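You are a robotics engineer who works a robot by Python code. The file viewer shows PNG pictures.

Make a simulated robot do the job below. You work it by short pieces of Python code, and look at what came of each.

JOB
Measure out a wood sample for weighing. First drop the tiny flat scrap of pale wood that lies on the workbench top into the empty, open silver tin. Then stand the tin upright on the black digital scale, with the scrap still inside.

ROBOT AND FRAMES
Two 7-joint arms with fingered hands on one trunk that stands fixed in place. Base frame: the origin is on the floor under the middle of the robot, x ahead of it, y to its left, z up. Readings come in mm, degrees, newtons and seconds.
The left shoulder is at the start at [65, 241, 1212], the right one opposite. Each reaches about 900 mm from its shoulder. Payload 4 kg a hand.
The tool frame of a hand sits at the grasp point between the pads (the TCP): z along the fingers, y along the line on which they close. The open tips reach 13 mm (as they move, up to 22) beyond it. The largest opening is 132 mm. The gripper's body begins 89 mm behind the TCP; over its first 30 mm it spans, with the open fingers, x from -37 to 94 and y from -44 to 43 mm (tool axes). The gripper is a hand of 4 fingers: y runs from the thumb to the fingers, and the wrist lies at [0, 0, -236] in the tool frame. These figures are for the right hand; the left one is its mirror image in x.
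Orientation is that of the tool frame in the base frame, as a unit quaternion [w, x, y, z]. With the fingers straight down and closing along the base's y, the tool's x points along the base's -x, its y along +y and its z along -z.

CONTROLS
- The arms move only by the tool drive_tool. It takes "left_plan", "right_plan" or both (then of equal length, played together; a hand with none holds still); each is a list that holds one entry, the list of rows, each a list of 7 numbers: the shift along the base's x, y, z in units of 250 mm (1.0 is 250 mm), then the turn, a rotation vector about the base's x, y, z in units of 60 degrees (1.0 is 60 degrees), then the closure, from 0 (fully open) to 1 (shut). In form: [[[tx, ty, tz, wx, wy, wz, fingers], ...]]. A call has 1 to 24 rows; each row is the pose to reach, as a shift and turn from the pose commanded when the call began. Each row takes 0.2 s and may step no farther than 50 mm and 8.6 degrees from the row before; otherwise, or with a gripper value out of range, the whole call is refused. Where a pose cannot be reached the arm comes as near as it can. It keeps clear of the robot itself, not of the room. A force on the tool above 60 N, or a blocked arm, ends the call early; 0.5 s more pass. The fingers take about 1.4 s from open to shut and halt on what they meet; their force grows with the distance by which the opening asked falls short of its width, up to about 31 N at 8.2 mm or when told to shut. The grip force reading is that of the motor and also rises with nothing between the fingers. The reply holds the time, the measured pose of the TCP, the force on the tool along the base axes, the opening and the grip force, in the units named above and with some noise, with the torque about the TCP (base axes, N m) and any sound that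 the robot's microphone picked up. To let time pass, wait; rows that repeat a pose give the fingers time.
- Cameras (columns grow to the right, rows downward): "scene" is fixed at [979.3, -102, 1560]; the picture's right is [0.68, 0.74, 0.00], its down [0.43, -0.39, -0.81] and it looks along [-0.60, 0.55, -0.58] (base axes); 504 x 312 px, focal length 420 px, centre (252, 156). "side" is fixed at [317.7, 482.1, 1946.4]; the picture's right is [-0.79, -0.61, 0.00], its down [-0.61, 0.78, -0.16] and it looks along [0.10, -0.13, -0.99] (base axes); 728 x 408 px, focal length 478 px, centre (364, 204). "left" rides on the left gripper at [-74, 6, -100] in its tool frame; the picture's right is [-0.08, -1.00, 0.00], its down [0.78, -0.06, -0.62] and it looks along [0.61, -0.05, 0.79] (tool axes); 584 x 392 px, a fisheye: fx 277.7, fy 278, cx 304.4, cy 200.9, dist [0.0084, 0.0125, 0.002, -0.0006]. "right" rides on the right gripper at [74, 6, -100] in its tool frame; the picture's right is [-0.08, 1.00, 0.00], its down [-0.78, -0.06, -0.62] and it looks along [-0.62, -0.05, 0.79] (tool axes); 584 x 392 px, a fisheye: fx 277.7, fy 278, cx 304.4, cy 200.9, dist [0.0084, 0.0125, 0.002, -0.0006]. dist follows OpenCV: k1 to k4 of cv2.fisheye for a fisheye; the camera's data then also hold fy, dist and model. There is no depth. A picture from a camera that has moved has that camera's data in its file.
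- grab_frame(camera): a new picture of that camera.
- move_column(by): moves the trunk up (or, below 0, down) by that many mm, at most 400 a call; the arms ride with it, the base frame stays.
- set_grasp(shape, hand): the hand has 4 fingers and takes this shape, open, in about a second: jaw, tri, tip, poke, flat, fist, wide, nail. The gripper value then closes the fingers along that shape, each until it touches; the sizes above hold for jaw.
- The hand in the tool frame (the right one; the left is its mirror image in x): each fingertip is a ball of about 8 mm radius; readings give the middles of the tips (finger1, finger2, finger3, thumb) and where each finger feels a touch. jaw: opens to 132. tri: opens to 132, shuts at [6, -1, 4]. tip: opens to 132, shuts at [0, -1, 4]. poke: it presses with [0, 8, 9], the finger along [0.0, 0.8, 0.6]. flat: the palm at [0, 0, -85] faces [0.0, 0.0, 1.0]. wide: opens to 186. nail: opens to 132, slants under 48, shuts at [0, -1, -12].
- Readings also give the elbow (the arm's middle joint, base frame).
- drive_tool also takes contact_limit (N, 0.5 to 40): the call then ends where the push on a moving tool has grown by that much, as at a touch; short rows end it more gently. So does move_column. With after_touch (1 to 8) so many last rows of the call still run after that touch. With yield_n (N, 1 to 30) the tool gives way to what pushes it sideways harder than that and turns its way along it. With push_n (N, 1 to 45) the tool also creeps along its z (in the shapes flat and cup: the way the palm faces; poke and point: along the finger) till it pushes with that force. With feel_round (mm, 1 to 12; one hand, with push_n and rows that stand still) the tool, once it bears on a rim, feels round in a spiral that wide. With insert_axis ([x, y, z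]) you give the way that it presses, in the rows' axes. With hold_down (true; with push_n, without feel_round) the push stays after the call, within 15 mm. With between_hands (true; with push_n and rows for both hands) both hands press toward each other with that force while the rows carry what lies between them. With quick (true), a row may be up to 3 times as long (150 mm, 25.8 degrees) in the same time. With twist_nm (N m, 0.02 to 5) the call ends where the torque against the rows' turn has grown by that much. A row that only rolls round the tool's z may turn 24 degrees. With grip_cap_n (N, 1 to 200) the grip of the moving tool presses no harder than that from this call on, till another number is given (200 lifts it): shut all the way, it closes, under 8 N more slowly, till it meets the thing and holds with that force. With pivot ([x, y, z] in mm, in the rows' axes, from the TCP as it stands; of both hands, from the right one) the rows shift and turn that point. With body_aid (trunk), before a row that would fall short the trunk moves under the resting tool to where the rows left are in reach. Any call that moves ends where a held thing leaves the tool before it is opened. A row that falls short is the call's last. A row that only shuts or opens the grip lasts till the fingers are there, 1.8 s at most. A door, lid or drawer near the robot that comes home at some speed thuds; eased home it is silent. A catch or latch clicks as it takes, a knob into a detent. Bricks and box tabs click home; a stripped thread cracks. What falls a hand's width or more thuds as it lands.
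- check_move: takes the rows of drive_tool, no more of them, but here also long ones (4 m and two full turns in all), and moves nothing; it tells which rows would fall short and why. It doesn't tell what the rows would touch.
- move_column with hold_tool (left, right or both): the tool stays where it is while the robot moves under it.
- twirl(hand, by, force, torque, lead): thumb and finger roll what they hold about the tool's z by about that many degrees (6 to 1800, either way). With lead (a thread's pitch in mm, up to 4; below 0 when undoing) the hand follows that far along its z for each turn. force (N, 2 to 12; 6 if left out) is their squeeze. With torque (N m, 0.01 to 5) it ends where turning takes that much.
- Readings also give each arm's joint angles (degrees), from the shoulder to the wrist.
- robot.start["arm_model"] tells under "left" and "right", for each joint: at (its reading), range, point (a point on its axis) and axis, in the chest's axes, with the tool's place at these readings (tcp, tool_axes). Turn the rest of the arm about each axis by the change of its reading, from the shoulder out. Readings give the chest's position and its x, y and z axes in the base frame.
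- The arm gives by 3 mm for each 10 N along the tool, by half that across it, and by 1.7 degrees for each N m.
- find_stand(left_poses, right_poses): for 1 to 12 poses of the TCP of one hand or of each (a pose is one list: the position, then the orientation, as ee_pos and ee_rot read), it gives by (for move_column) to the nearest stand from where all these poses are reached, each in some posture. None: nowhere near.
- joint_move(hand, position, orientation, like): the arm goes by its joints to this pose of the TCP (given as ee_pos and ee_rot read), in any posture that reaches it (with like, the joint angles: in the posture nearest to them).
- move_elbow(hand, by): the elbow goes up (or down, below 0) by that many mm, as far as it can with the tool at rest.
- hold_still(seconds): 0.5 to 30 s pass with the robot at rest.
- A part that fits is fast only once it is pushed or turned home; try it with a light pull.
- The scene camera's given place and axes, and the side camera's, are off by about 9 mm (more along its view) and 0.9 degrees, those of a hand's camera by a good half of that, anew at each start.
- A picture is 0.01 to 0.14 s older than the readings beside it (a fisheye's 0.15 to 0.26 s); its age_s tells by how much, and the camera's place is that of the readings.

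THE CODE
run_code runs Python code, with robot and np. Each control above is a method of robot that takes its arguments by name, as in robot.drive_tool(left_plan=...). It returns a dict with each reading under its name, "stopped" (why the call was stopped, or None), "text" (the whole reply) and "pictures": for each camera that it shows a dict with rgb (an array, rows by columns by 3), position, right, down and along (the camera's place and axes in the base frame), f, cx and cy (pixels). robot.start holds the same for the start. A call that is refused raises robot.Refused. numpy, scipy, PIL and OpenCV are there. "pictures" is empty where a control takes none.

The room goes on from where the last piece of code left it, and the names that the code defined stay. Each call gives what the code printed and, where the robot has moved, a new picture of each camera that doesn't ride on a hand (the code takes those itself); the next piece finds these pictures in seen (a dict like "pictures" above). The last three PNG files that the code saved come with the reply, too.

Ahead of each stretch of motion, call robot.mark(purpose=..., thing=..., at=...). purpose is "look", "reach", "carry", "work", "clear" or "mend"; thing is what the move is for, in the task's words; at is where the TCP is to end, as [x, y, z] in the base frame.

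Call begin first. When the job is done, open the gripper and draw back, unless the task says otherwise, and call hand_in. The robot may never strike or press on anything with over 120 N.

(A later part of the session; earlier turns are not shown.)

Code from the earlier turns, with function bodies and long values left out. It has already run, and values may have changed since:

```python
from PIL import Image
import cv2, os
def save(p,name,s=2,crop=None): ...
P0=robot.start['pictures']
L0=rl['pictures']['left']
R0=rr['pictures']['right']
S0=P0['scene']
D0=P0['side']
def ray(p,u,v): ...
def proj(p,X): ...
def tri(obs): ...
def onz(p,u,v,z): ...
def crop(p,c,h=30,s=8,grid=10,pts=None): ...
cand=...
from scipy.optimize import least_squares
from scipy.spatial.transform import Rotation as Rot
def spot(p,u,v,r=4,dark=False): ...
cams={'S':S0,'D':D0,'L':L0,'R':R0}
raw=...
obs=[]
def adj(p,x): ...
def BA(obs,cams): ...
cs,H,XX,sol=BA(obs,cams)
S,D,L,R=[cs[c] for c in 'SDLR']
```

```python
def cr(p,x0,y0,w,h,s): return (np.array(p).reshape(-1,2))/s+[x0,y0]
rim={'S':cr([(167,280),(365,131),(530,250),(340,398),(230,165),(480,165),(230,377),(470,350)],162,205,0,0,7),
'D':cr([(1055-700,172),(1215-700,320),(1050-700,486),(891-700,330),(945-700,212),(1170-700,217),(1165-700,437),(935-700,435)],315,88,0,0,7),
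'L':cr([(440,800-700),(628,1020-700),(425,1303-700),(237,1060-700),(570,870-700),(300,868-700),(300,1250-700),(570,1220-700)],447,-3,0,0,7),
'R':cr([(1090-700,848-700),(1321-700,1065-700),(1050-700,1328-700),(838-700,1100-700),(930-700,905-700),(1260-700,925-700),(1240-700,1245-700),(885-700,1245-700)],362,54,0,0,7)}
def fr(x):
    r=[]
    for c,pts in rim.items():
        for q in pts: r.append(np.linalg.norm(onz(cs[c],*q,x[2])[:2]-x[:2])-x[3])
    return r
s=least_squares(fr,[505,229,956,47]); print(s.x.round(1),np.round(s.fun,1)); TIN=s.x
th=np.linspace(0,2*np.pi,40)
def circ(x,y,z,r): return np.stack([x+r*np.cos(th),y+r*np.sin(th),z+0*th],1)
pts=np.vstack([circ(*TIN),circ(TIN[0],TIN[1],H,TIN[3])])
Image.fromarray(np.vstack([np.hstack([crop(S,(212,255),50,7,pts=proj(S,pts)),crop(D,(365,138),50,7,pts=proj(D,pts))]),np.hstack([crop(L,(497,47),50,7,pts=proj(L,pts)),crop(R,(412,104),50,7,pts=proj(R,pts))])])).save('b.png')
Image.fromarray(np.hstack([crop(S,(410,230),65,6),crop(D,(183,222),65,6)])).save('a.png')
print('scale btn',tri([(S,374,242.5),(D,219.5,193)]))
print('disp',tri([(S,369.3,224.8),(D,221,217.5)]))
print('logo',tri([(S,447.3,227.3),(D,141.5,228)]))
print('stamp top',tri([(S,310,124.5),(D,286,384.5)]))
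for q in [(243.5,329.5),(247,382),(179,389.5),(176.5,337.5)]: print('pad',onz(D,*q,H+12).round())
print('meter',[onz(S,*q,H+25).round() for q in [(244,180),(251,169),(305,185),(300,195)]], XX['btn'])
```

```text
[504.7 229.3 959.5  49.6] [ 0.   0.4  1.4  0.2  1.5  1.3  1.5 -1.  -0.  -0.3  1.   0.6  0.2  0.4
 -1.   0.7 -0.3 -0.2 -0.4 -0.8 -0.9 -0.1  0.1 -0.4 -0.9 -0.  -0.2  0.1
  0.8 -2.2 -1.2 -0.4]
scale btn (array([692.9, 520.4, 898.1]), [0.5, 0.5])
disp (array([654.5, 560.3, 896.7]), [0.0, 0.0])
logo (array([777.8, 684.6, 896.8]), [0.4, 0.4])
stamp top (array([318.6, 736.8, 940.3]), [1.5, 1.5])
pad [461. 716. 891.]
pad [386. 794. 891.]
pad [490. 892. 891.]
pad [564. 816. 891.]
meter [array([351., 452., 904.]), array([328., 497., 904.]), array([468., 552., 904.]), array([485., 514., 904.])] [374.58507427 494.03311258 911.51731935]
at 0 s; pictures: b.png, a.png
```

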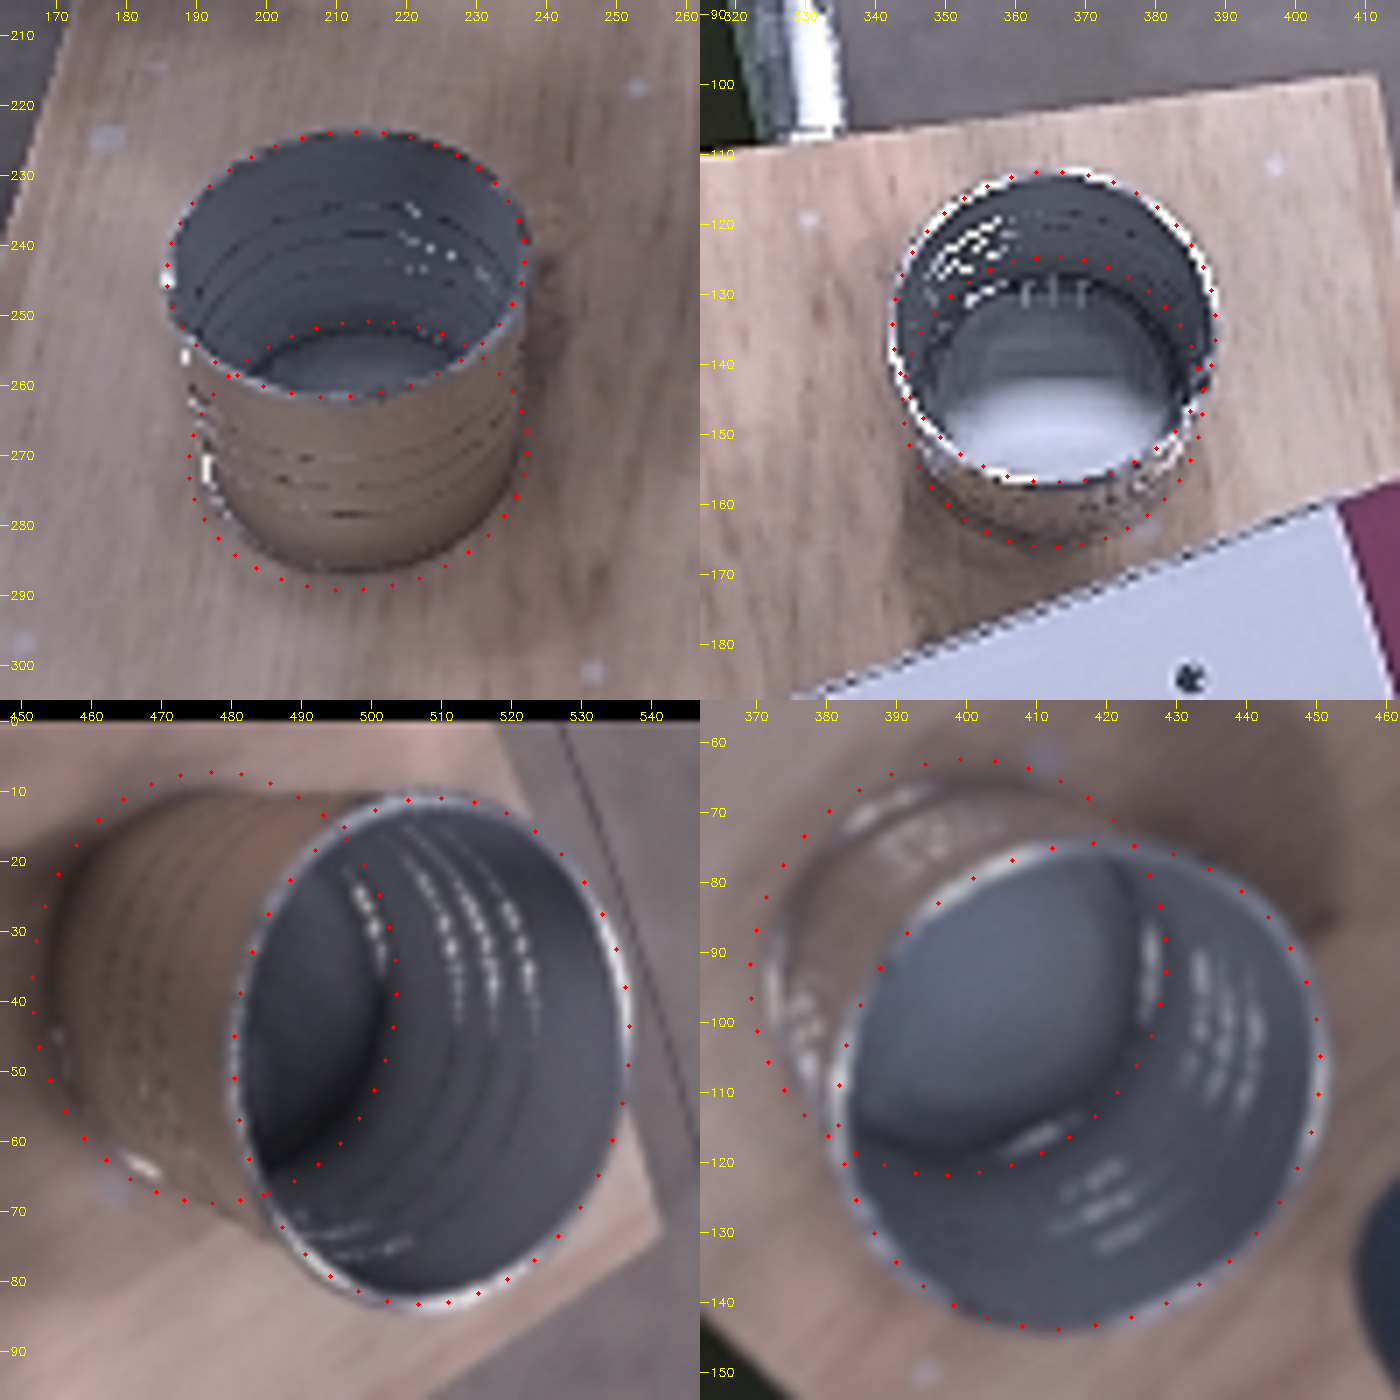

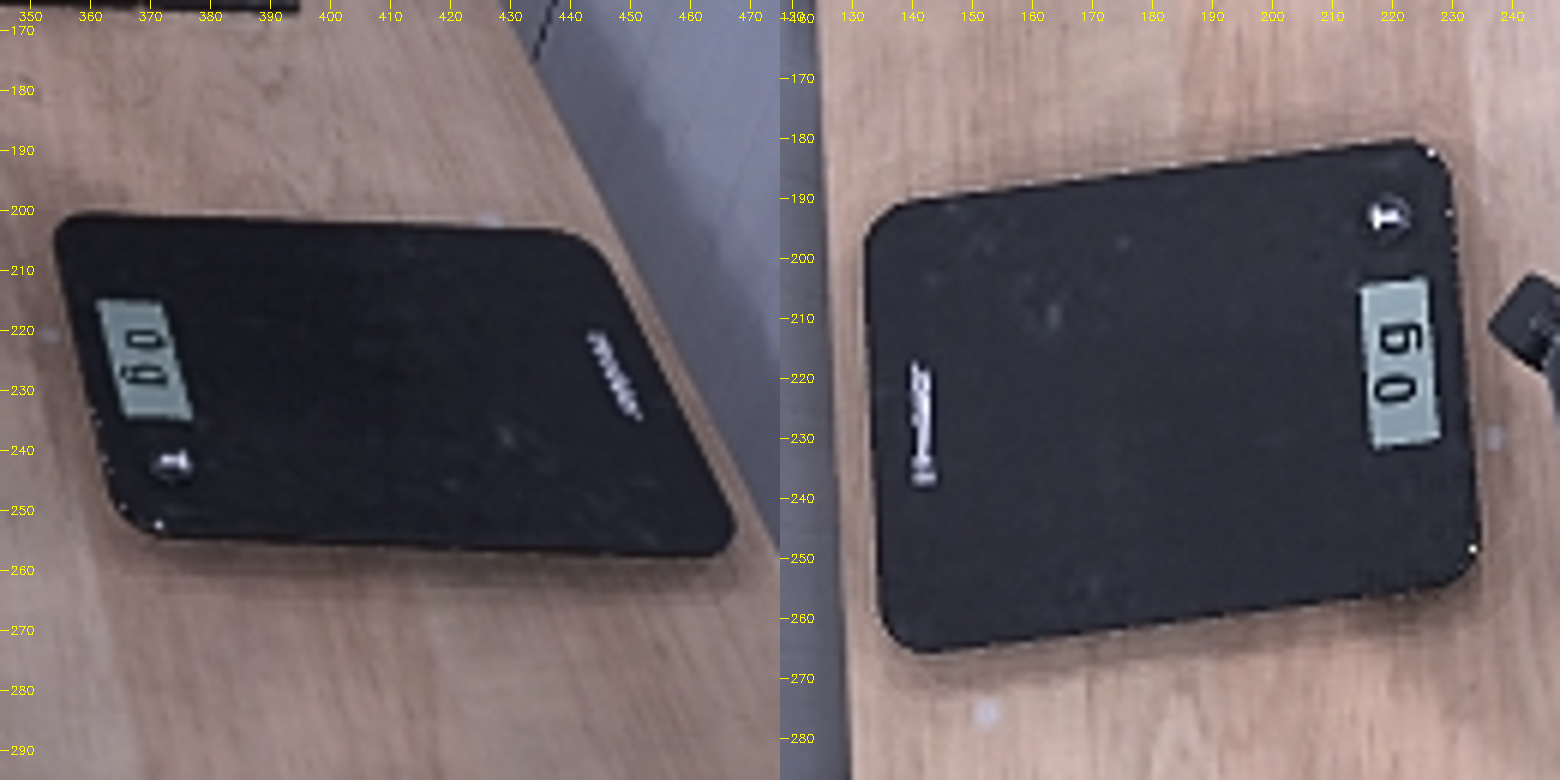

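```python
def q2R(q): return Rot.from_quat([q[1],q[2],q[3],q[0]])
def R2q(R): q=R.as_quat(); return [float(q[3]),float(q[0]),float(q[1]),float(q[2])]
DOWN=q2R([0,0,1,0])
def ori(yaw,tilt=0): return Rot.from_euler('z',yaw,degrees=True)*Rot.from_euler('y',-tilt,degrees=True)*DOWN
print(ori(0,45).as_matrix().round(2))
cur={'p':np.array(robot.start['left_ee_pos'],float),'R':q2R(robot.start['left_ee_rot']),'g':0.}
def row(p,R,g,base=None):
    b=base or cur
    return [float(v) for v in np.r_[(np.array(p)-b['p'])/250,np.degrees((R*b['R'].inv()).as_rotvec())/60,g]]
print([onz(D,*q,897).round() for q in [(229.5,179.5),(235,253.5),(134.5,266.5),(131.5,191.5)]])
SCR=np.array([424.3,697.5,H])
for tilt,yaw2 in [(35,30),(45,30)]:
    way=[([424,697,960],ori(24)),([424,697,885],ori(24)),([424,697,960],ori(24)),([480,380,1030],ori(10,tilt*.7)),([505,229,1000],ori(0,tilt)),([505,229,955],ori(0,tilt)),([450,229,1020],ori(0,tilt)),([505,229,930],ori(0,tilt)),([505,229,990],ori(0,tilt)),([720,626,990],ori(yaw2,tilt)),([720,626,948],ori(yaw2,tilt)),([650,585,1040],ori(yaw2,tilt))]
    r=robot.check_move(left_plan=[[row(p,Rr,0) for p,Rr in way]])
    print(tilt,r['text'])
way=[([424,697,960],ori(24)),([424,697,885],ori(24)),([424,697,960],ori(24)),([505,229,1000],ori(0,0)),([505,229,955],ori(0,0))]
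print(robot.check_move(left_plan=[[row(p,Rr,0) for p,Rr in way]]))
```

```text
[[-0.71  0.    0.71]
 [ 0.    1.    0.  ]
 [-0.71  0.   -0.71]]
[array([695., 483., 897.]), array([579., 602., 897.]), array([734., 757., 897.]), array([851., 637., 897.])]
35 left hand would fall short: row 7 (row 7: joint 4 at its end (1 is at the shoulder); short by 19.0 mm and 0.0 degrees; another posture of the arm reaches the last pose; with body_aid the robot looks for a place from which the rows are in reach)
left fingertips at the last pose, as now bent (base frame): [[632.0, 660.0, 1049.0], [615.0, 650.0, 1036.0], [599.0, 641.0, 1023.0], [690.0, 520.0, 1037.0]]
45 left hand would fall short: row 7, 8 (row 7: joint 4 at its end (1 is at the shoulder); short by 57.0 mm and 0.0 degrees; another posture of the arm reaches the last pose; with body_aid the robot looks for a place from which the rows are in reach)
left fingertips at the last pose, as now bent (base frame): [[630.0, 659.0, 1053.0], [616.0, 651.0, 1037.0], [602.0, 643.0, 1020.0], [691.0, 521.0, 1037.0]]
{'stopped': None, 'text': 'every row is in reach\nleft fingertips at the last pose, as now bent (base frame): [[528.0, 303.0, 950.0], [505.0, 303.0, 950.0], [482.0, 303.0, 950.0], [505.0, 153.0, 951.0]]', 'every row is in reach': '', 'left fingertips at the last pose, as now bent (base frame)': [[528.0, 303.0, 950.0], [505.0, 303.0, 950.0], [482.0, 303.0, 950.0], [505.0, 153.0, 951.0]], 'pictures': {}}
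at 0 s; pictures: scene, side
```

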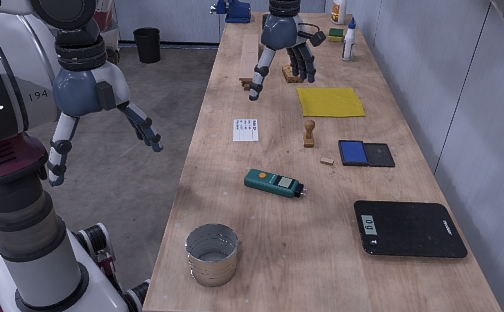

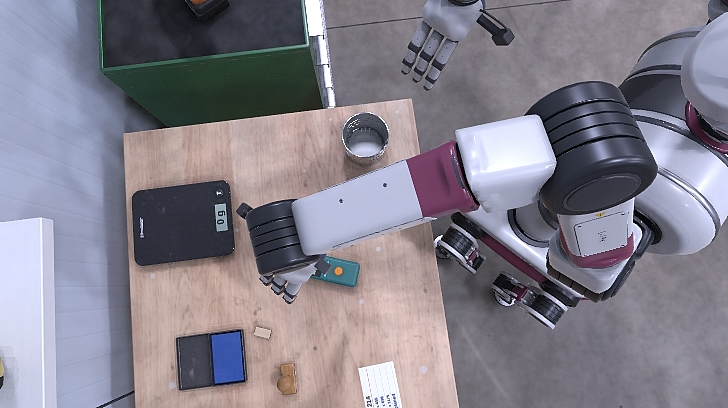

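```python
from scipy.spatial.transform import Slerp
from scipy.interpolate import PchipInterpolator
def plan(way,n=None,step=38,ang=7.0,ease=True):
    # way: list of (p,R,g) after the current pose; a smooth curve through them
    P=np.array([cur['p']]+[np.array(w[0],float) for w in way]); Rs=[cur['R']]+[w[1] for w in way]; G=np.array([cur['g']]+[w[2] for w in way])
    V=np.array([(Rr*Rs[0].inv()).as_rotvec() for Rr in Rs])
    d=np.maximum(np.linalg.norm(np.diff(P,axis=0),axis=1)/step,np.degrees(np.linalg.norm(np.diff(V,axis=0),axis=1))/ang)+1e-3
    s=np.r_[0,np.cumsum(d)]
    f=PchipInterpolator(s,np.c_[P,V,G])
    n=n or int(np.ceil(s[-1]*(1.25 if ease else 1)))
    while True:
        t=np.arange(1,n+1)/n
        if ease: t=0.5*t+0.5*(1-np.cos(np.pi*t))/2
        Y=f(t*s[-1]); A=np.vstack([np.r_[P[0],0,0,0,G[0]],Y])
        if np.linalg.norm(np.diff(A[:,:3],axis=0),axis=1).max()<49 and np.degrees(np.linalg.norm(np.diff(A[:,3:6],axis=0),axis=1)).max()<8.4: break
        n+=1
    return [row(y[:3],Rot.from_rotvec(y[3:6])*Rs[0],float(np.clip(y[6],0,1))) for y in Y]
def show(r):
    for k in ['stopped','t','left_ee_pos','left_ee_rot','left_force','left_moment','left_opening','left_gripper_force','left_fingertips','left_joint angles','left_elbow','chest position']:
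        if k in r: print(k,r[k])
    known={'stopped','text','pictures'}
    print({k:v for k,v in r.items() if k not in known and not k.startswith(('right_','chest','trunk')) and k not in ['t','left_ee_pos','left_ee_rot','left_force','left_moment','left_opening','left_gripper_force','left_fingertips','left_joint angles','left_elbow']})
def run(rows,**kw):
    global last
    r=robot.drive_tool(left_plan=[rows],**kw); last=r
    e=np.array(rows[-1])
    if r['stopped'] or 'push_n' in kw:
        cur['p']=np.array(r['left_ee_pos'],float); cur['R']=Rot.from_rotvec(np.radians(e[3:6]*60))*cur['R'] if np.abs(e[3:6]).max()<1e-3 else q2R(r['left_ee_rot'])
    else:
        cur['p']=cur['p']+e[:3]*250; cur['R']=Rot.from_rotvec(np.radians(e[3:6]*60))*cur['R']
    cur['g']=e[6]
    show(r); return r
robot.mark(purpose='reach',thing='tiny flat scrap of pale wood',at=[424,697,885])
r=robot.set_grasp(shape='nail',hand='left'); print(r['text'])
rows=plan([([422,660,1040],ori(20),0.68),([424.3,697.5,955],ori(24),0.78)])
print(len(rows)); r=run(rows)
L1=robot.grab_frame(camera='left')['pictures']['left']; save(L1,'L.png',2.5)
```

```text
t: 0.9
left_ee_pos: [417.4, 494.4, 1180.4]
left_ee_rot: [0.0, 0.0, 1.0, -0.001]
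left_force: [0.6, -0.1, -0.5]
left_moment: [0.01, -0.02, 0.03]
left_opening: 132.0
left_gripper_force: 0.0
left_shape: nail
left_fingertips: [[-22.5, 99.6, -8.7], [0.4, 73.8, 5.5], [23.4, 99.5, -8.6], [-0.3, -75.4, 2.7]]
left_joint angles: [158.6, -0.9, -47.8, 98.0, 20.4, -66.7, 36.8]
left_elbow: [228.0, 257.1, 1512.6]
right_ee_pos: [453.2, 83.2, 1204.2]
right_ee_rot: [0.0, 0.0, 1.0, -0.001]
right_force: [-0.3, 0.3, -0.4]
right_moment: [0.0, 0.01, -0.02]
right_opening: 131.7
right_gripper_force: 0.0
right_shape: jaw
right_fingertips: [[22.6, 74.1, 4.6], [0.7, 73.4, 5.1], [-22.4, 74.5, 5.3], [0.4, -74.9, 3.6]]
right_joint angles: [148.6, -6.6, 55.6, 77.3, -25.3, -77.7, -32.5]
right_elbow: [272.9, -178.5, 1478.8]
trunk travel left (down, up): [-225.0, 126.0]
chest position: [45.6, 0.7, 1214.3]
chest axes: [[0.9983, 0.0, -0.059], [0.0, 1.0, 0.0], [0.059, 0.0, 0.9983]]
11
stopped None
t 3.6
left_ee_pos [424.4, 697.7, 959.5]
left_ee_rot [-0.002, -0.207, 0.978, 0.0]
left_force [0.2, -0.7, 0.0]
left_moment [0.02, 0.02, 0.01]
left_opening 27.9
left_gripper_force 0.0
left_fingertips [[-22.5, 99.6, -8.7], [0.6, 17.1, -13.3], [23.4, 99.5, -8.6], [-0.3, -25.1, -14.2]]
left_joint angles [127.8, 33.3, -45.9, 68.0, 26.8, -56.0, 46.9]
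left_elbow [303.5, 443.5, 1350.9]
chest position [45.8, 0.8, 1214.3]
{'left_shape': 'nail', "left joints allow a turn about the tool's z of": [260.0, -140.0]}
at 4 s; pictures: scene, side, L.png
```

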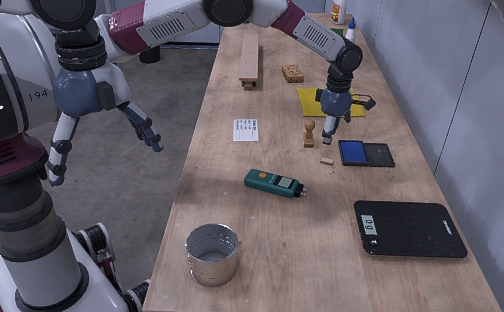

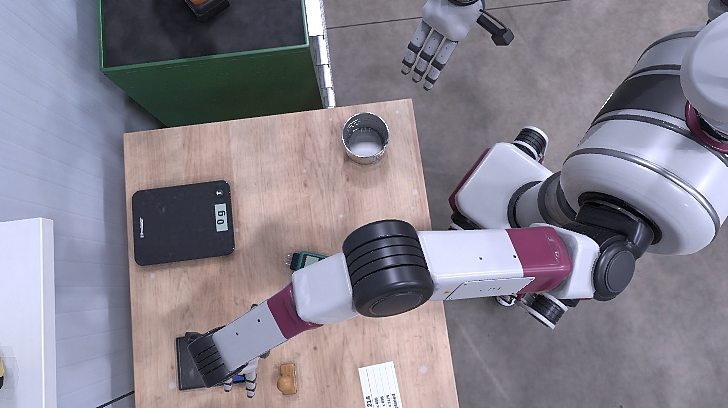

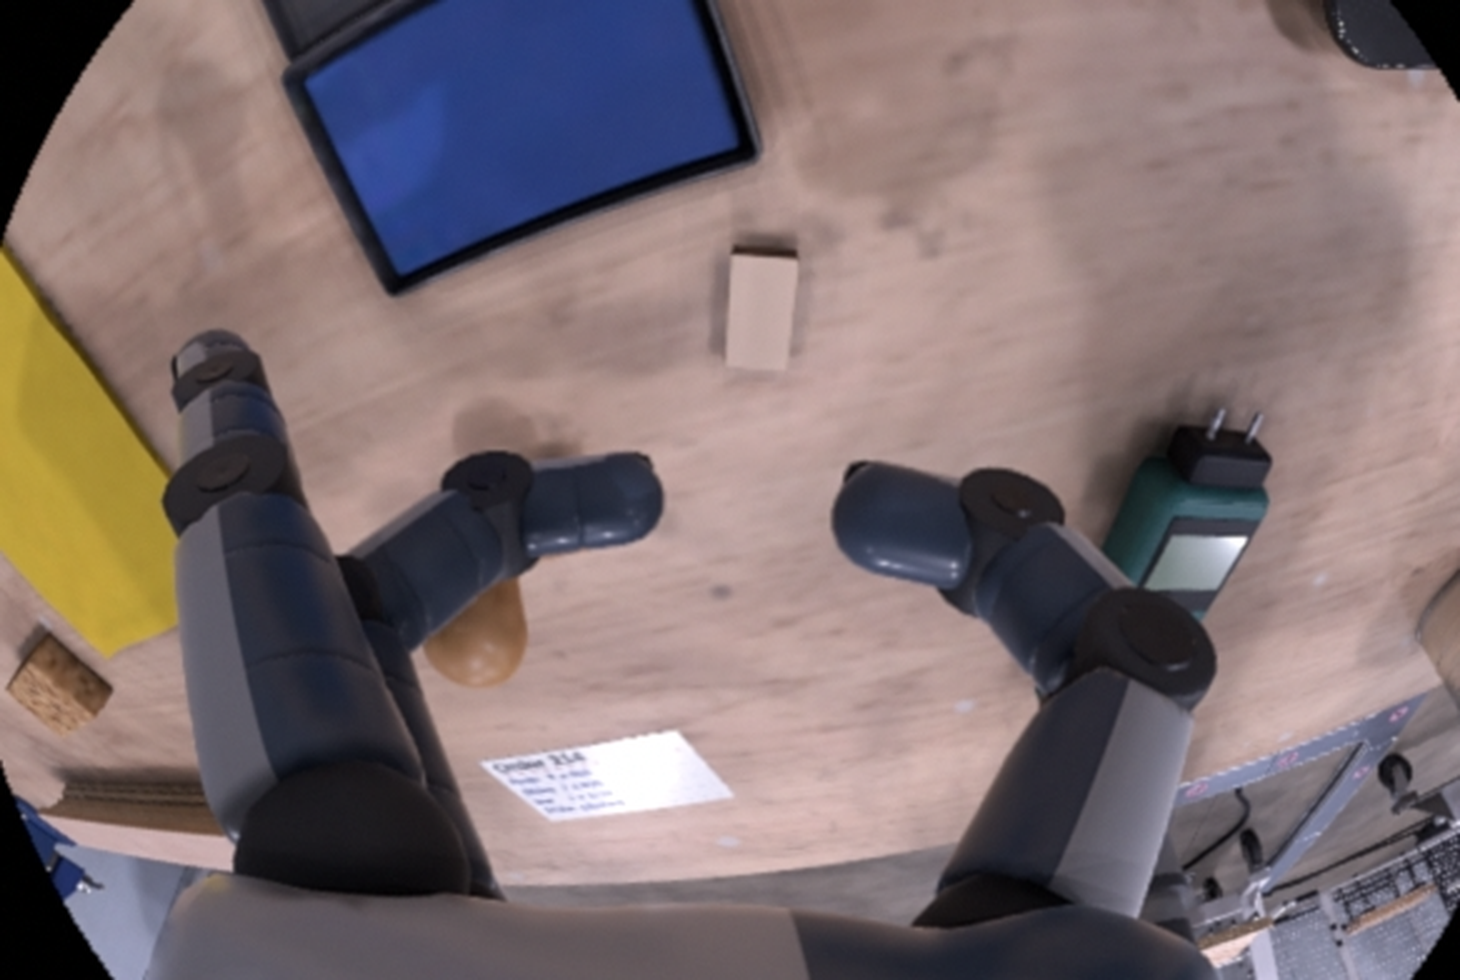

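```python
g=robot.grab_frame(camera='left'); L1=g['pictures']['left']; print(g['text']); print({a:b for a,b in L1.items() if a!='rgb'})
print(last['text'])
Image.fromarray(np.hstack([crop(L1,(304,124),35,10),crop(seen['scene'],(327,140),35,10)])).save('a.png')
save(L1,'L.png',2.5)
```

```text
taken
{'position': array([ 488.5,  733.4, 1059.7]), 'right': array([ 4.756e-01, -8.797e-01,  7.000e-04]), 'down': array([-0.6899, -0.3725,  0.6208]), 'along': array([-0.5458, -0.2957, -0.784 ]), 'f': 277.7, 'cx': 304.4, 'cy': 200.9, 'fy': 278.0, 'dist': array([ 0.0084,  0.0125,  0.002 , -0.0006]), 'model': 'fisheye', 'age_s': 0.206}
t: 3.6
left_ee_pos: [424.4, 697.7, 959.5]
left_ee_rot: [-0.002, -0.207, 0.978, 0.0]
left_force: [0.2, -0.7, 0.0]
left_moment: [0.02, 0.02, 0.01]
left_opening: 27.9
left_gripper_force: 0.0
left_shape: nail
left_fingertips: [[-22.5, 99.6, -8.7], [0.6, 17.1, -13.3], [23.4, 99.5, -8.6], [-0.3, -25.1, -14.2]]
left_joint angles: [127.8, 33.3, -45.9, 68.0, 26.8, -56.0, 46.9]
left_elbow: [303.5, 443.5, 1350.9]
right_ee_pos: [453.4, 83.4, 1204.3]
right_ee_rot: [0.0, 0.0, 1.0, 0.0]
right_force: [-0.4, -0.4, -1.4]
right_moment: [0.01, 0.0, 0.0]
right_opening: 131.7
right_gripper_force: 0.1
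right_shape: jaw
right_fingertips: [[22.6, 74.1, 4.6], [0.7, 73.4, 5.1], [-22.4, 74.5, 5.3], [0.4, -74.9, 3.6]]
right_joint angles: [148.6, -6.6, 55.6, 77.3, -25.3, -77.7, -32.5]
right_elbow: [272.9, -178.5, 1478.8]
left joints allow a turn about the tool's z of: [260.0, -140.0]
trunk travel left (down, up): [-225.0, 126.0]
chest position: [45.8, 0.8, 1214.3]
chest axes: [[0.9983, 0.0, -0.0591], [0.0, 1.0, -0.0001], [0.0591, 0.0001, 0.9983]]
at 4 s; pictures: a.png, L.png
```

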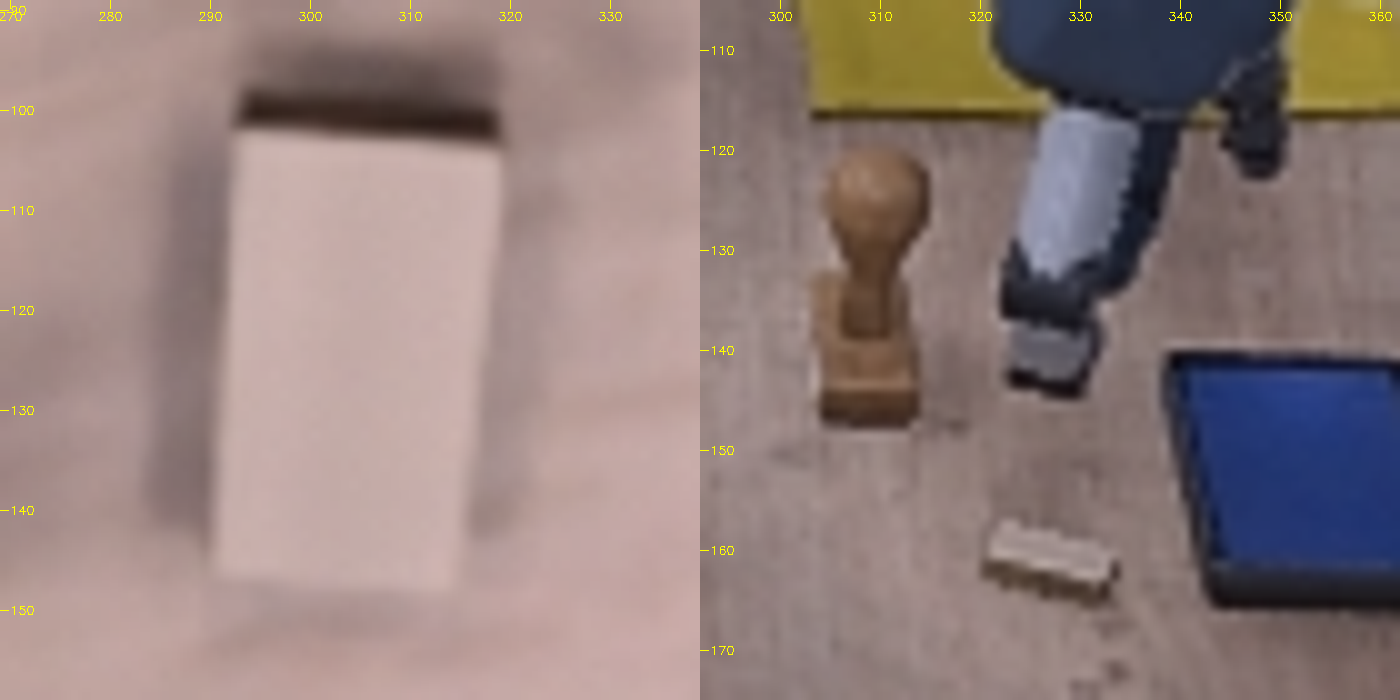

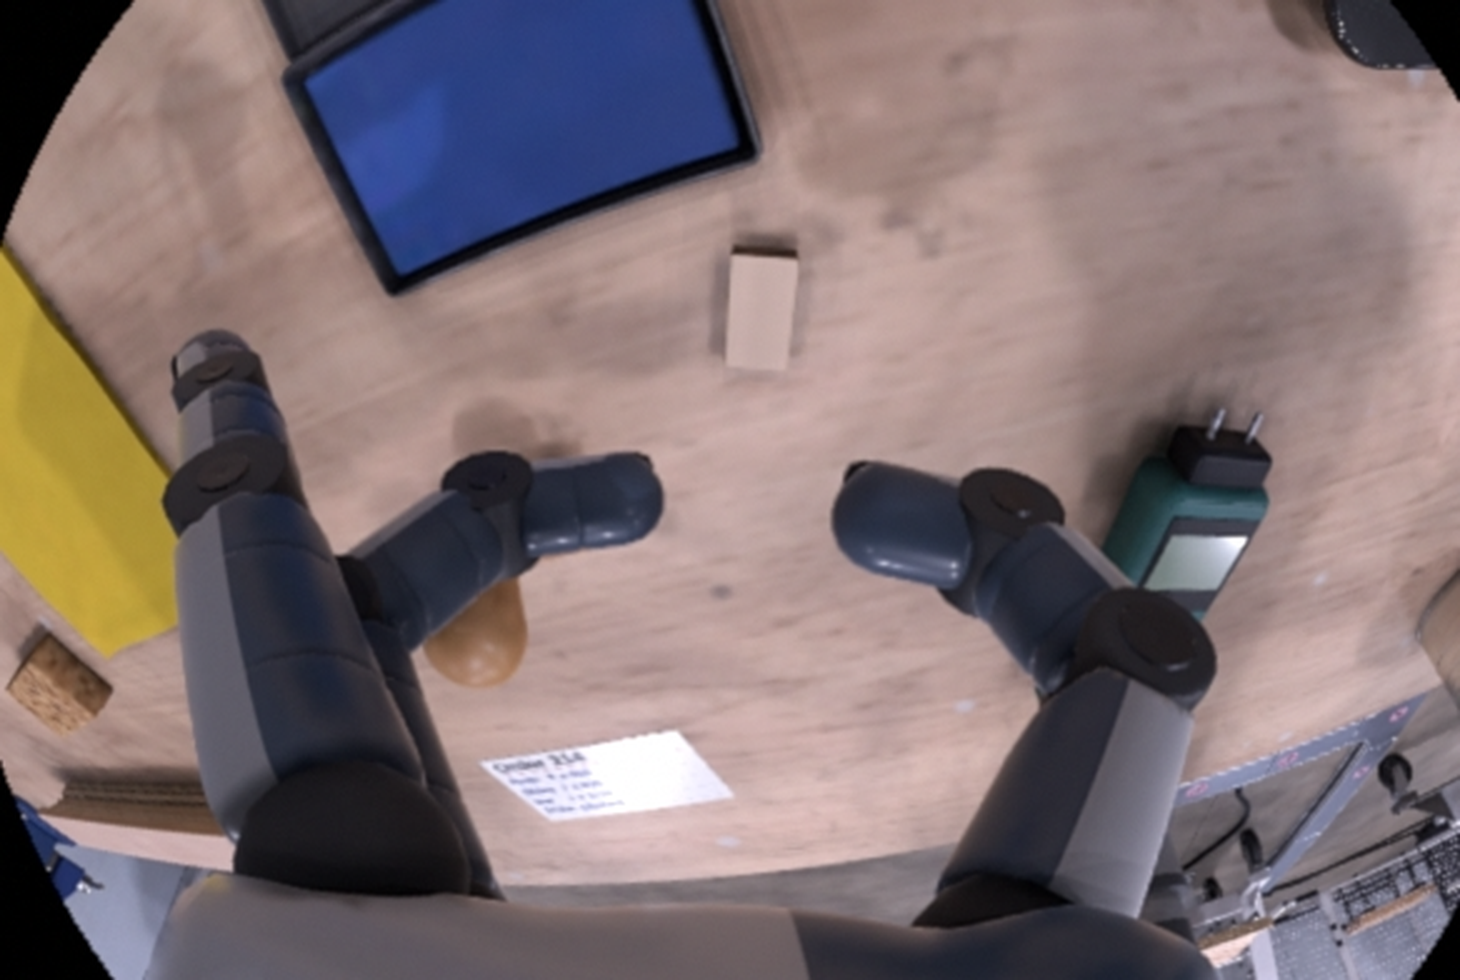

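```python
obs2=list(obs)
for n,q,dk in [('n',(288,237),True),('d',(386,282.4),False),('a',(527.6,232),False),('e',(290.8,337.2),False)]:
    q2=spot(L1,*q,r=4,dark=dk); print(n,q,np.round(q2,1)); obs2.append((n,'M',q2 if np.hypot(q2[0]-q[0],q2[1]-q[1])<1.5 else q,True))
obs2+= [('card1','M',(271.6,292.4),True),('card2','M',(293.6,318.8),True)]
sc={'s1':{'L':(165.5,47.8),'M':(319.1,103.8),'D':(256.2,326.7)},'s2':{'L':(175,67),'M':(314.8,147.8),'D':(271,330.2)},'s3':{'L':(166.5,72.3),'M':(290.4,146.5),'D':(269,338.8)},'s4':{'L':(156.5,53.8),'M':(292.5,101.8),'D':(254,334.8)}}
for n,d in sc.items():
    for c,q in d.items(): obs2.append((n,c,q,False))
def adjh(p,x):
    B=np.stack([p['right'],p['down'],p['along']],1)
    return adj(p,np.r_[B@x[:3],B@x[3:6]])
def BA2(obs,hand):
    names=sorted({o[0] for o in obs}); flat={o[0]:o[3] for o in obs}
    allc={**cams,**hand}
    X0=[onz(allc[o[1]],*o[2],880) for o in [[o for o in obs if o[0]==n][0] for n in names]]
    nh=len(hand); k=24+6*nh
    x0=np.r_[np.zeros(k),880,np.ravel(X0)]
    def un(x):
        c={'S':adj(S0,x[:6]),'D':adj(D0,x[6:12]),'R':adj(R0,x[12:18])}
        for i,(n,p) in enumerate(hand.items()): c[n]=adj(adjh(p,x[18:24]),x[24+6*i:30+6*i])
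        return c,x[k],dict(zip(names,x[k+1:].reshape(-1,3)))
    sig=np.r_[[5.5]*3,[.55]*3,[5.5]*3,[.55]*3,[3]*3,[.3]*3,[3]*3,[.3]*3,([1]*3+[.1]*3)*nh]
    def res(x):
        c,h,X=un(x); r=list(x[:k]/sig)
        for n,cc,q,f in obs: r+=list((proj(c[cc],X[n])[0]-q)/0.45)
        for n in names:
            if flat[n]: r.append((X[n][2]-h)/0.2)
        return np.array(r)
    s=least_squares(res,x0,loss='soft_l1',f_scale=2.0); c,h,X=un(s.x)
    cov=np.linalg.inv(s.jac.T@s.jac); print('h',h,np.sqrt(cov[k,k])); print(s.x[:k].reshape(-1,6).round(2))
    for n,cc,q,f in obs:
        e=proj(c[cc],X[n])[0]-q
        if np.abs(e).max()>.9: print(n,cc,e.round(1))
    return c,h,X,s.x
c2,H2,X2,sol2=BA2(obs2,{'L':L0,'M':L1})
C=np.array([X2['s%d'%i] for i in (1,2,3,4)]); print(C.round(1),C.mean(0))
print(np.linalg.norm(C-np.roll(C,1,0),axis=1)); dv=(C[0]+C[3]-C[1]-C[2]); print(np.degrees(np.arctan2(dv[1],dv[0])))
Rm=q2R(last['left_ee_rot']); pm=np.array(last['left_ee_pos'])
print('tool frame',Rm.inv().apply(C.mean(0)-pm))
tips=Rm.apply(np.array(last['left_fingertips']))+pm
a=np.array(Image.open('L.png'))
for cam,col in((L1,(255,0,0)),(c2['M'],(0,255,0))):
    for q in proj(cam,tips): cv2.circle(a,(int(q[0]*2.5),int(q[1]*2.5)),4,col,-1); cv2.circle(a,(int(q[0]*2.5),int(q[1]*2.5)),int(8/115*278*2.5),col,1)
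Image.fromarray(a[300:700,100:1200]).save('a.png')
```

```text
n (288, 237) [288.6 236.7]
d (386, 282.4) [385.8 282.5]
a (527.6, 232) [528.1 231.7]
e (290.8, 337.2) [291.3 336.6]
h 879.5006888096756 3.2415758743235554
[[-3.83 -3.27  7.07  0.82  0.12 -0.12]
 [-0.59  3.16  1.02 -0.23  0.18 -0.33]
 [ 1.9   0.93 -8.55 -0.28 -0.22  0.55]
 [ 1.29  2.59 -1.82 -0.45  0.18  0.33]
 [-0.18 -0.09  0.26  0.01  0.    0.14]
 [ 0.12 -0.01  0.06 -0.06  0.01 -0.17]]
a M [-62.9  50.1]
[[441.5 694.5 889.8]
 [411.8 681.1 890.1]
 [404.3 696.6 889.4]
 [434.6 710.3 889.8]] [423.05645812 695.6230271  889.77294546]
[17.26508258 32.62330826 17.22045267 33.13965577]
24.20940306447445
tool frame [ 1.79687031 -1.41228443 69.73347665]
at 4 s; pictures: a.png
```

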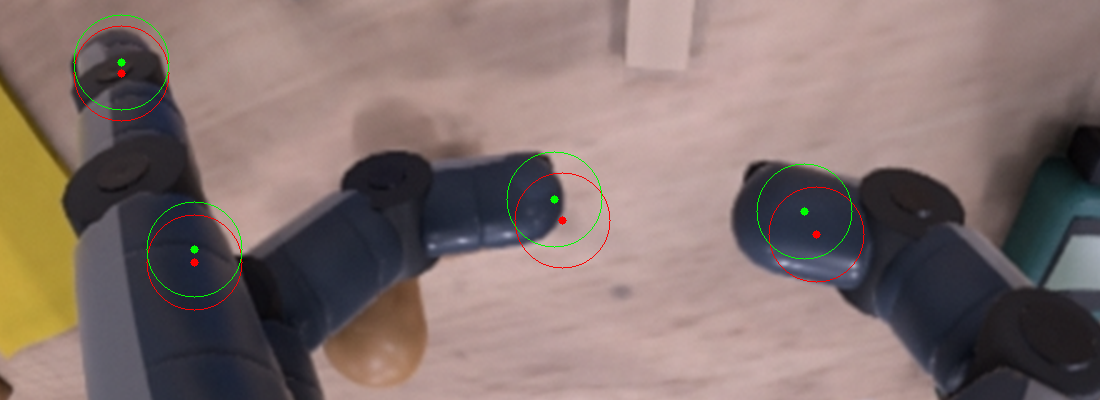

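```python
obs2=[(('b',)+o[1:] if (o[0]=='a' and o[1]=='M') else o) for o in obs2]
c2,H2,X2,sol2=BA2(obs2,{'L':L0,'M':L1})
C=np.array([X2['s%d'%i] for i in (1,2,3,4)]); print(C.round(1),C.mean(0))
print('tool frame',Rm.inv().apply(C.mean(0)-pm))
def toolx(cam,u,v,x=0):
    o,d=ray(cam,u,v); o=Rm.inv().apply(o-pm); d=Rm.inv().apply(d); return (o+d*(x-o[0])/d[0]).round(1)
for q in [(663,500),(833,515),(650,462),(850,470)]: print(toolx(c2['M'],q[0]/2.5,q[1]/2.5),toolx(L1,q[0]/2.5,q[1]/2.5))
Image.fromarray(crop(L1,(300,200),70,8)).save('a.png')
```

```text
h 879.010782400337 3.2194731123393363
[[-3.36 -4.11  7.35  0.79  0.09 -0.12]
 [-1.53  2.86  0.31 -0.26  0.09 -0.33]
 [ 2.31  0.26 -8.05 -0.36 -0.21  0.56]
 [ 2.01  1.95 -2.43 -0.4   0.23  0.23]
 [-0.57 -0.33 -0.27 -0.03  0.02  0.03]
 [ 0.48  0.34  0.62 -0.01  0.01 -0.03]]
[[442.5 694.1 887.6]
 [412.5 680.5 888.2]
 [404.9 696.2 887.5]
 [435.3 710.1 887.4]] [423.80028444 695.23022162 887.70370743]
tool frame [ 1.26788575 -2.07448853 71.80011179]
[  0.   15.1 -12.7] [ 0.  17.5 -8.7]
[  0.  -13.7 -14.2] [  0.  -11.3 -10. ]
[ 0.  18.6 -1.9] [ 0.  21.   2.2]
[  0.  -18.1  -0.8] [  0.  -15.7   3.6]
at 4 s; pictures: a.png
```

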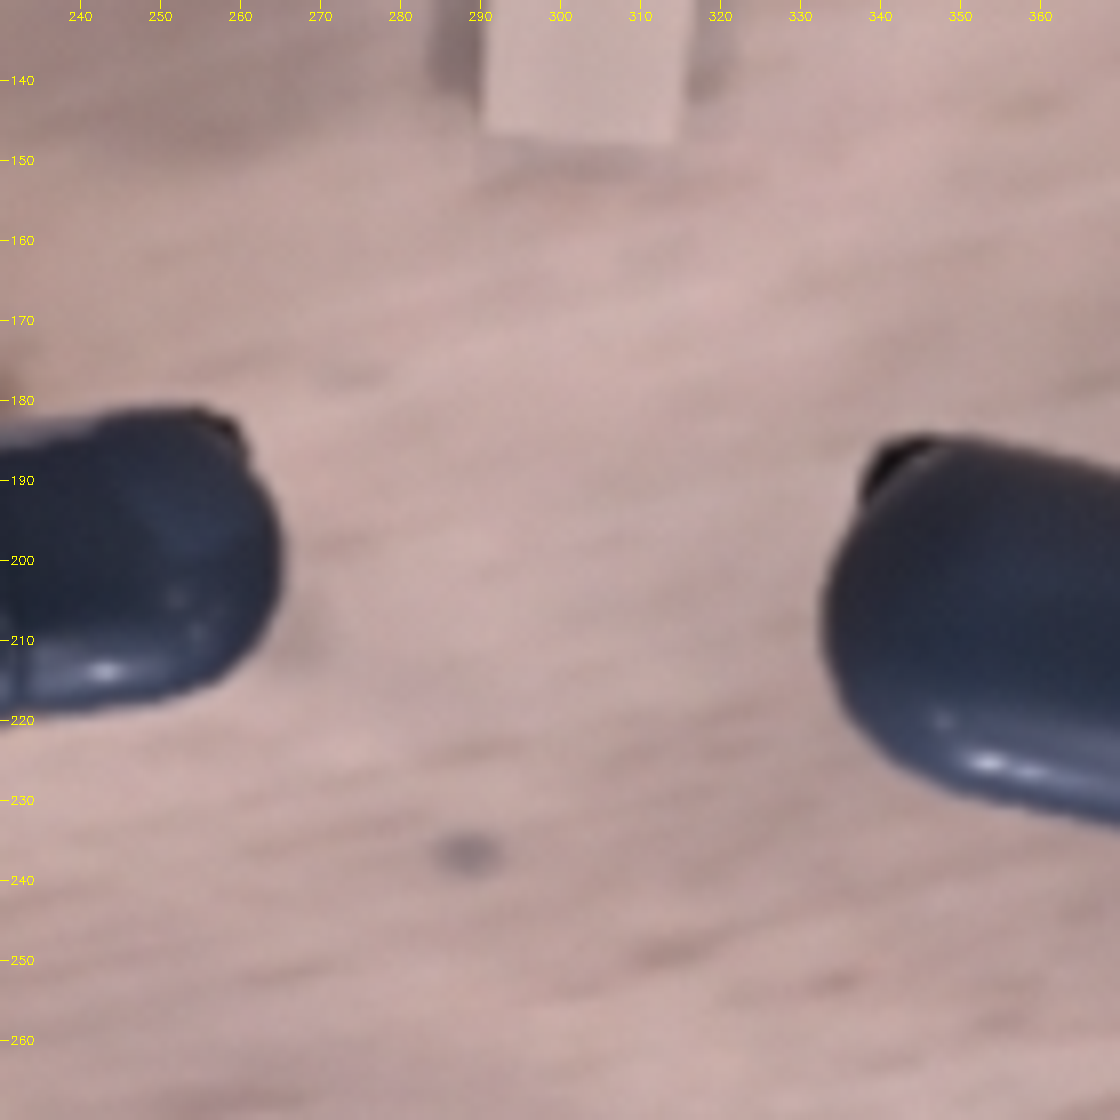

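```python
SCR=C.mean(0); M=c2['M']
FL=Rot.from_euler('z',180,degrees=True)
def orf(yaw,tilt=0): return ori(yaw,tilt)*FL
for nm,Rr in(('now',ori(24.3)),('flip',orf(24.3))):
    print(nm,(Rr.apply([[-22.5,99.6,-8.7],[23.4,99.5,-8.6]])+[SCR[0],SCR[1],H2]).round())
print('pad',[onz(M,u/2.5,v/2.5,H2+12).round() for u,v in [(757,155),(392,292),(287,75)]])
print('meter',[onz(M,u/2.5,v/2.5,H2+22).round() for u,v in [(1172,430),(1270,440),(1220,412),(1145,462)]])
way=[([424,695,930],ori(-60)),([424,695,900],ori(-150)),([424,695,876],orf(24.3)),([424,695,930],orf(24.3)),([470,400,1010],orf(15,22)),([505,229,995],orf(10,35)),([505,229,955],orf(10,35)),([490,226,1010],orf(10,35)),([505,229,928],orf(10,35)),([505,229,985],orf(10,35)),([720,626,985],orf(30,35)),([720,626,946],orf(30,35)),([650,585,1060],orf(30,35))]
rows=[row(p,Rr,0.78) for p,Rr in way]
def unwrap(rows):
    out=[];prev=np.zeros(3)
    for r_ in rows:
        v=np.array(r_[3:6])*60; n=np.linalg.norm(v)
        if n>1e-6:
            alt=v*(n-360)/n
            if np.linalg.norm(alt-prev)<np.linalg.norm(v-prev): v=alt
        prev=v; out.append(r_[:3]+[float(x) for x in v/60]+[r_[6]])
    return out
rows=unwrap(rows); print(np.round(rows,2))
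print(robot.check_move(left_plan=[rows])['text'])
```

```text
now [[403. 795. 888.]
 [362. 776. 888.]]
flip [[444. 595. 888.]
 [486. 614. 888.]]
pad [array([463., 717., 891.]), array([387., 794., 891.]), array([436., 842., 891.])]
meter [array([461., 569., 901.]), array([480., 530., 901.]), array([476., 558., 901.]), array([448., 569., 901.])]
[[-0.   -0.01 -0.1   0.    0.   -1.4   0.78]
 [-0.   -0.01 -0.22  0.    0.   -2.9   0.78]
 [-0.   -0.01 -0.32  0.    0.   -2.99  0.78]
 [-0.   -0.01 -0.1   0.    0.   -2.99  0.78]
 [ 0.18 -1.19  0.22  0.57  0.2  -3.09  0.78]
 [ 0.32 -1.87  0.16  0.93  0.29 -3.07  0.78]
 [ 0.32 -1.87  0.    0.93  0.29 -3.07  0.78]
 [ 0.26 -1.89  0.22  0.93  0.29 -3.07  0.78]
 [ 0.32 -1.87 -0.11  0.93  0.29 -3.07  0.78]
 [ 0.32 -1.87  0.12  0.93  0.29 -3.07  0.78]
 [ 1.18 -0.29  0.12  0.78  0.4  -2.77  0.78]
 [ 1.18 -0.29 -0.04  0.78  0.4  -2.77  0.78]
 [ 0.9  -0.45  0.42  0.78  0.4  -2.77  0.78]]
every row is in reach
left fingertips at the last pose, as now bent (base frame): [[679.0, 487.0, 1054.0], [652.0, 566.0, 1071.0], [711.0, 506.0, 1081.0], [631.0, 603.0, 1071.0]]
at 4 s; pictures: scene, side
```

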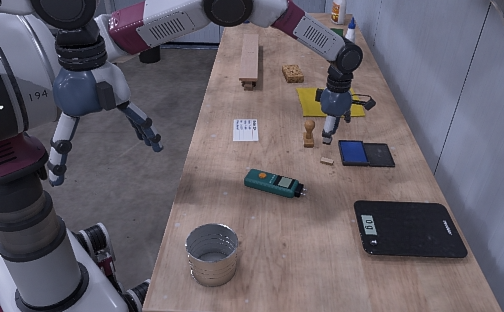

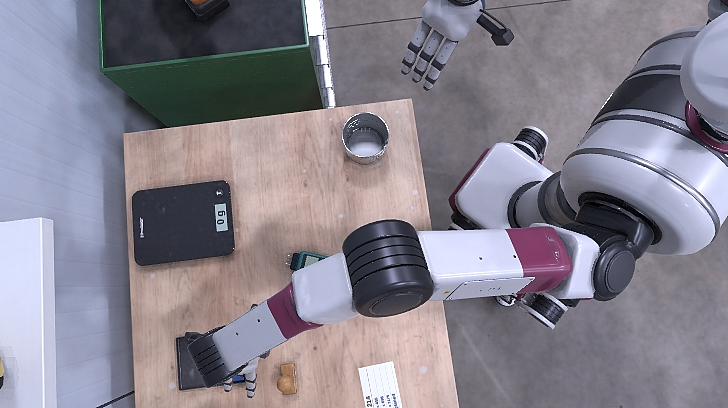

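```python
print('meter',[onz(c2['L'],u/2.6,v/2.6,H2+20).round() for u,v in [(674,118),(676,82),(684,57),(760,320)]])
# rows are shifts from the commanded pose; base them on the measured one
cur['p']=np.array(last['left_ee_pos'],float)
tgt=np.array([SCR[0],SCR[1],905.])
def turnrows(n):
    t=np.arange(1,n+1)/n; t=0.65*t+0.35*(1-np.cos(np.pi*t))/2 if n<20 else t
    return [[float(v) for v in np.r_[(tgt-cur['p'])*s/250,0,0,-179.7*s/60,0.78]] for s in t]
robot.mark(purpose='reach',thing='tiny flat scrap of pale wood',at=[float(SCR[0]),float(SCR[1]),879])
try: r=run(turnrows(11))
except robot.Refused as e:
    print('refused',e); r=run(turnrows(22))
L2=robot.grab_frame(camera='left')['pictures']['left']; save(L2,'L.png',2.5); print(L2['position'])
```

```text
meter [array([443., 552., 899.]), array([462., 552., 899.]), array([476., 548., 899.]), array([330., 501., 899.])]
refused row 1 steps farther than a row can; nothing moved
stopped None
t 8.5
left_ee_pos [422.1, 695.8, 900.4]
left_ee_rot [-0.002, 0.978, 0.21, 0.001]
left_force [0.2, -1.4, -0.8]
left_moment [0.01, -0.03, 0.0]
left_opening 28.8
left_gripper_force 0.1
left_fingertips [[-22.9, 102.1, -11.5], [0.0, 21.9, -11.5], [22.0, 102.5, -10.3], [-0.4, -24.0, -13.4]]
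left_joint angles [137.1, 56.9, -14.0, 67.4, -30.0, -50.7, -100.7]
left_elbow [216.4, 532.6, 1319.8]
chest position [45.6, 0.7, 1214.3]
{'left_shape': 'nail', "left joints allow a turn about the tool's z of": [80.0, -320.0]}
[ 359.6  661.5 1001.3]
at 8 s; pictures: scene, side, L.png
```

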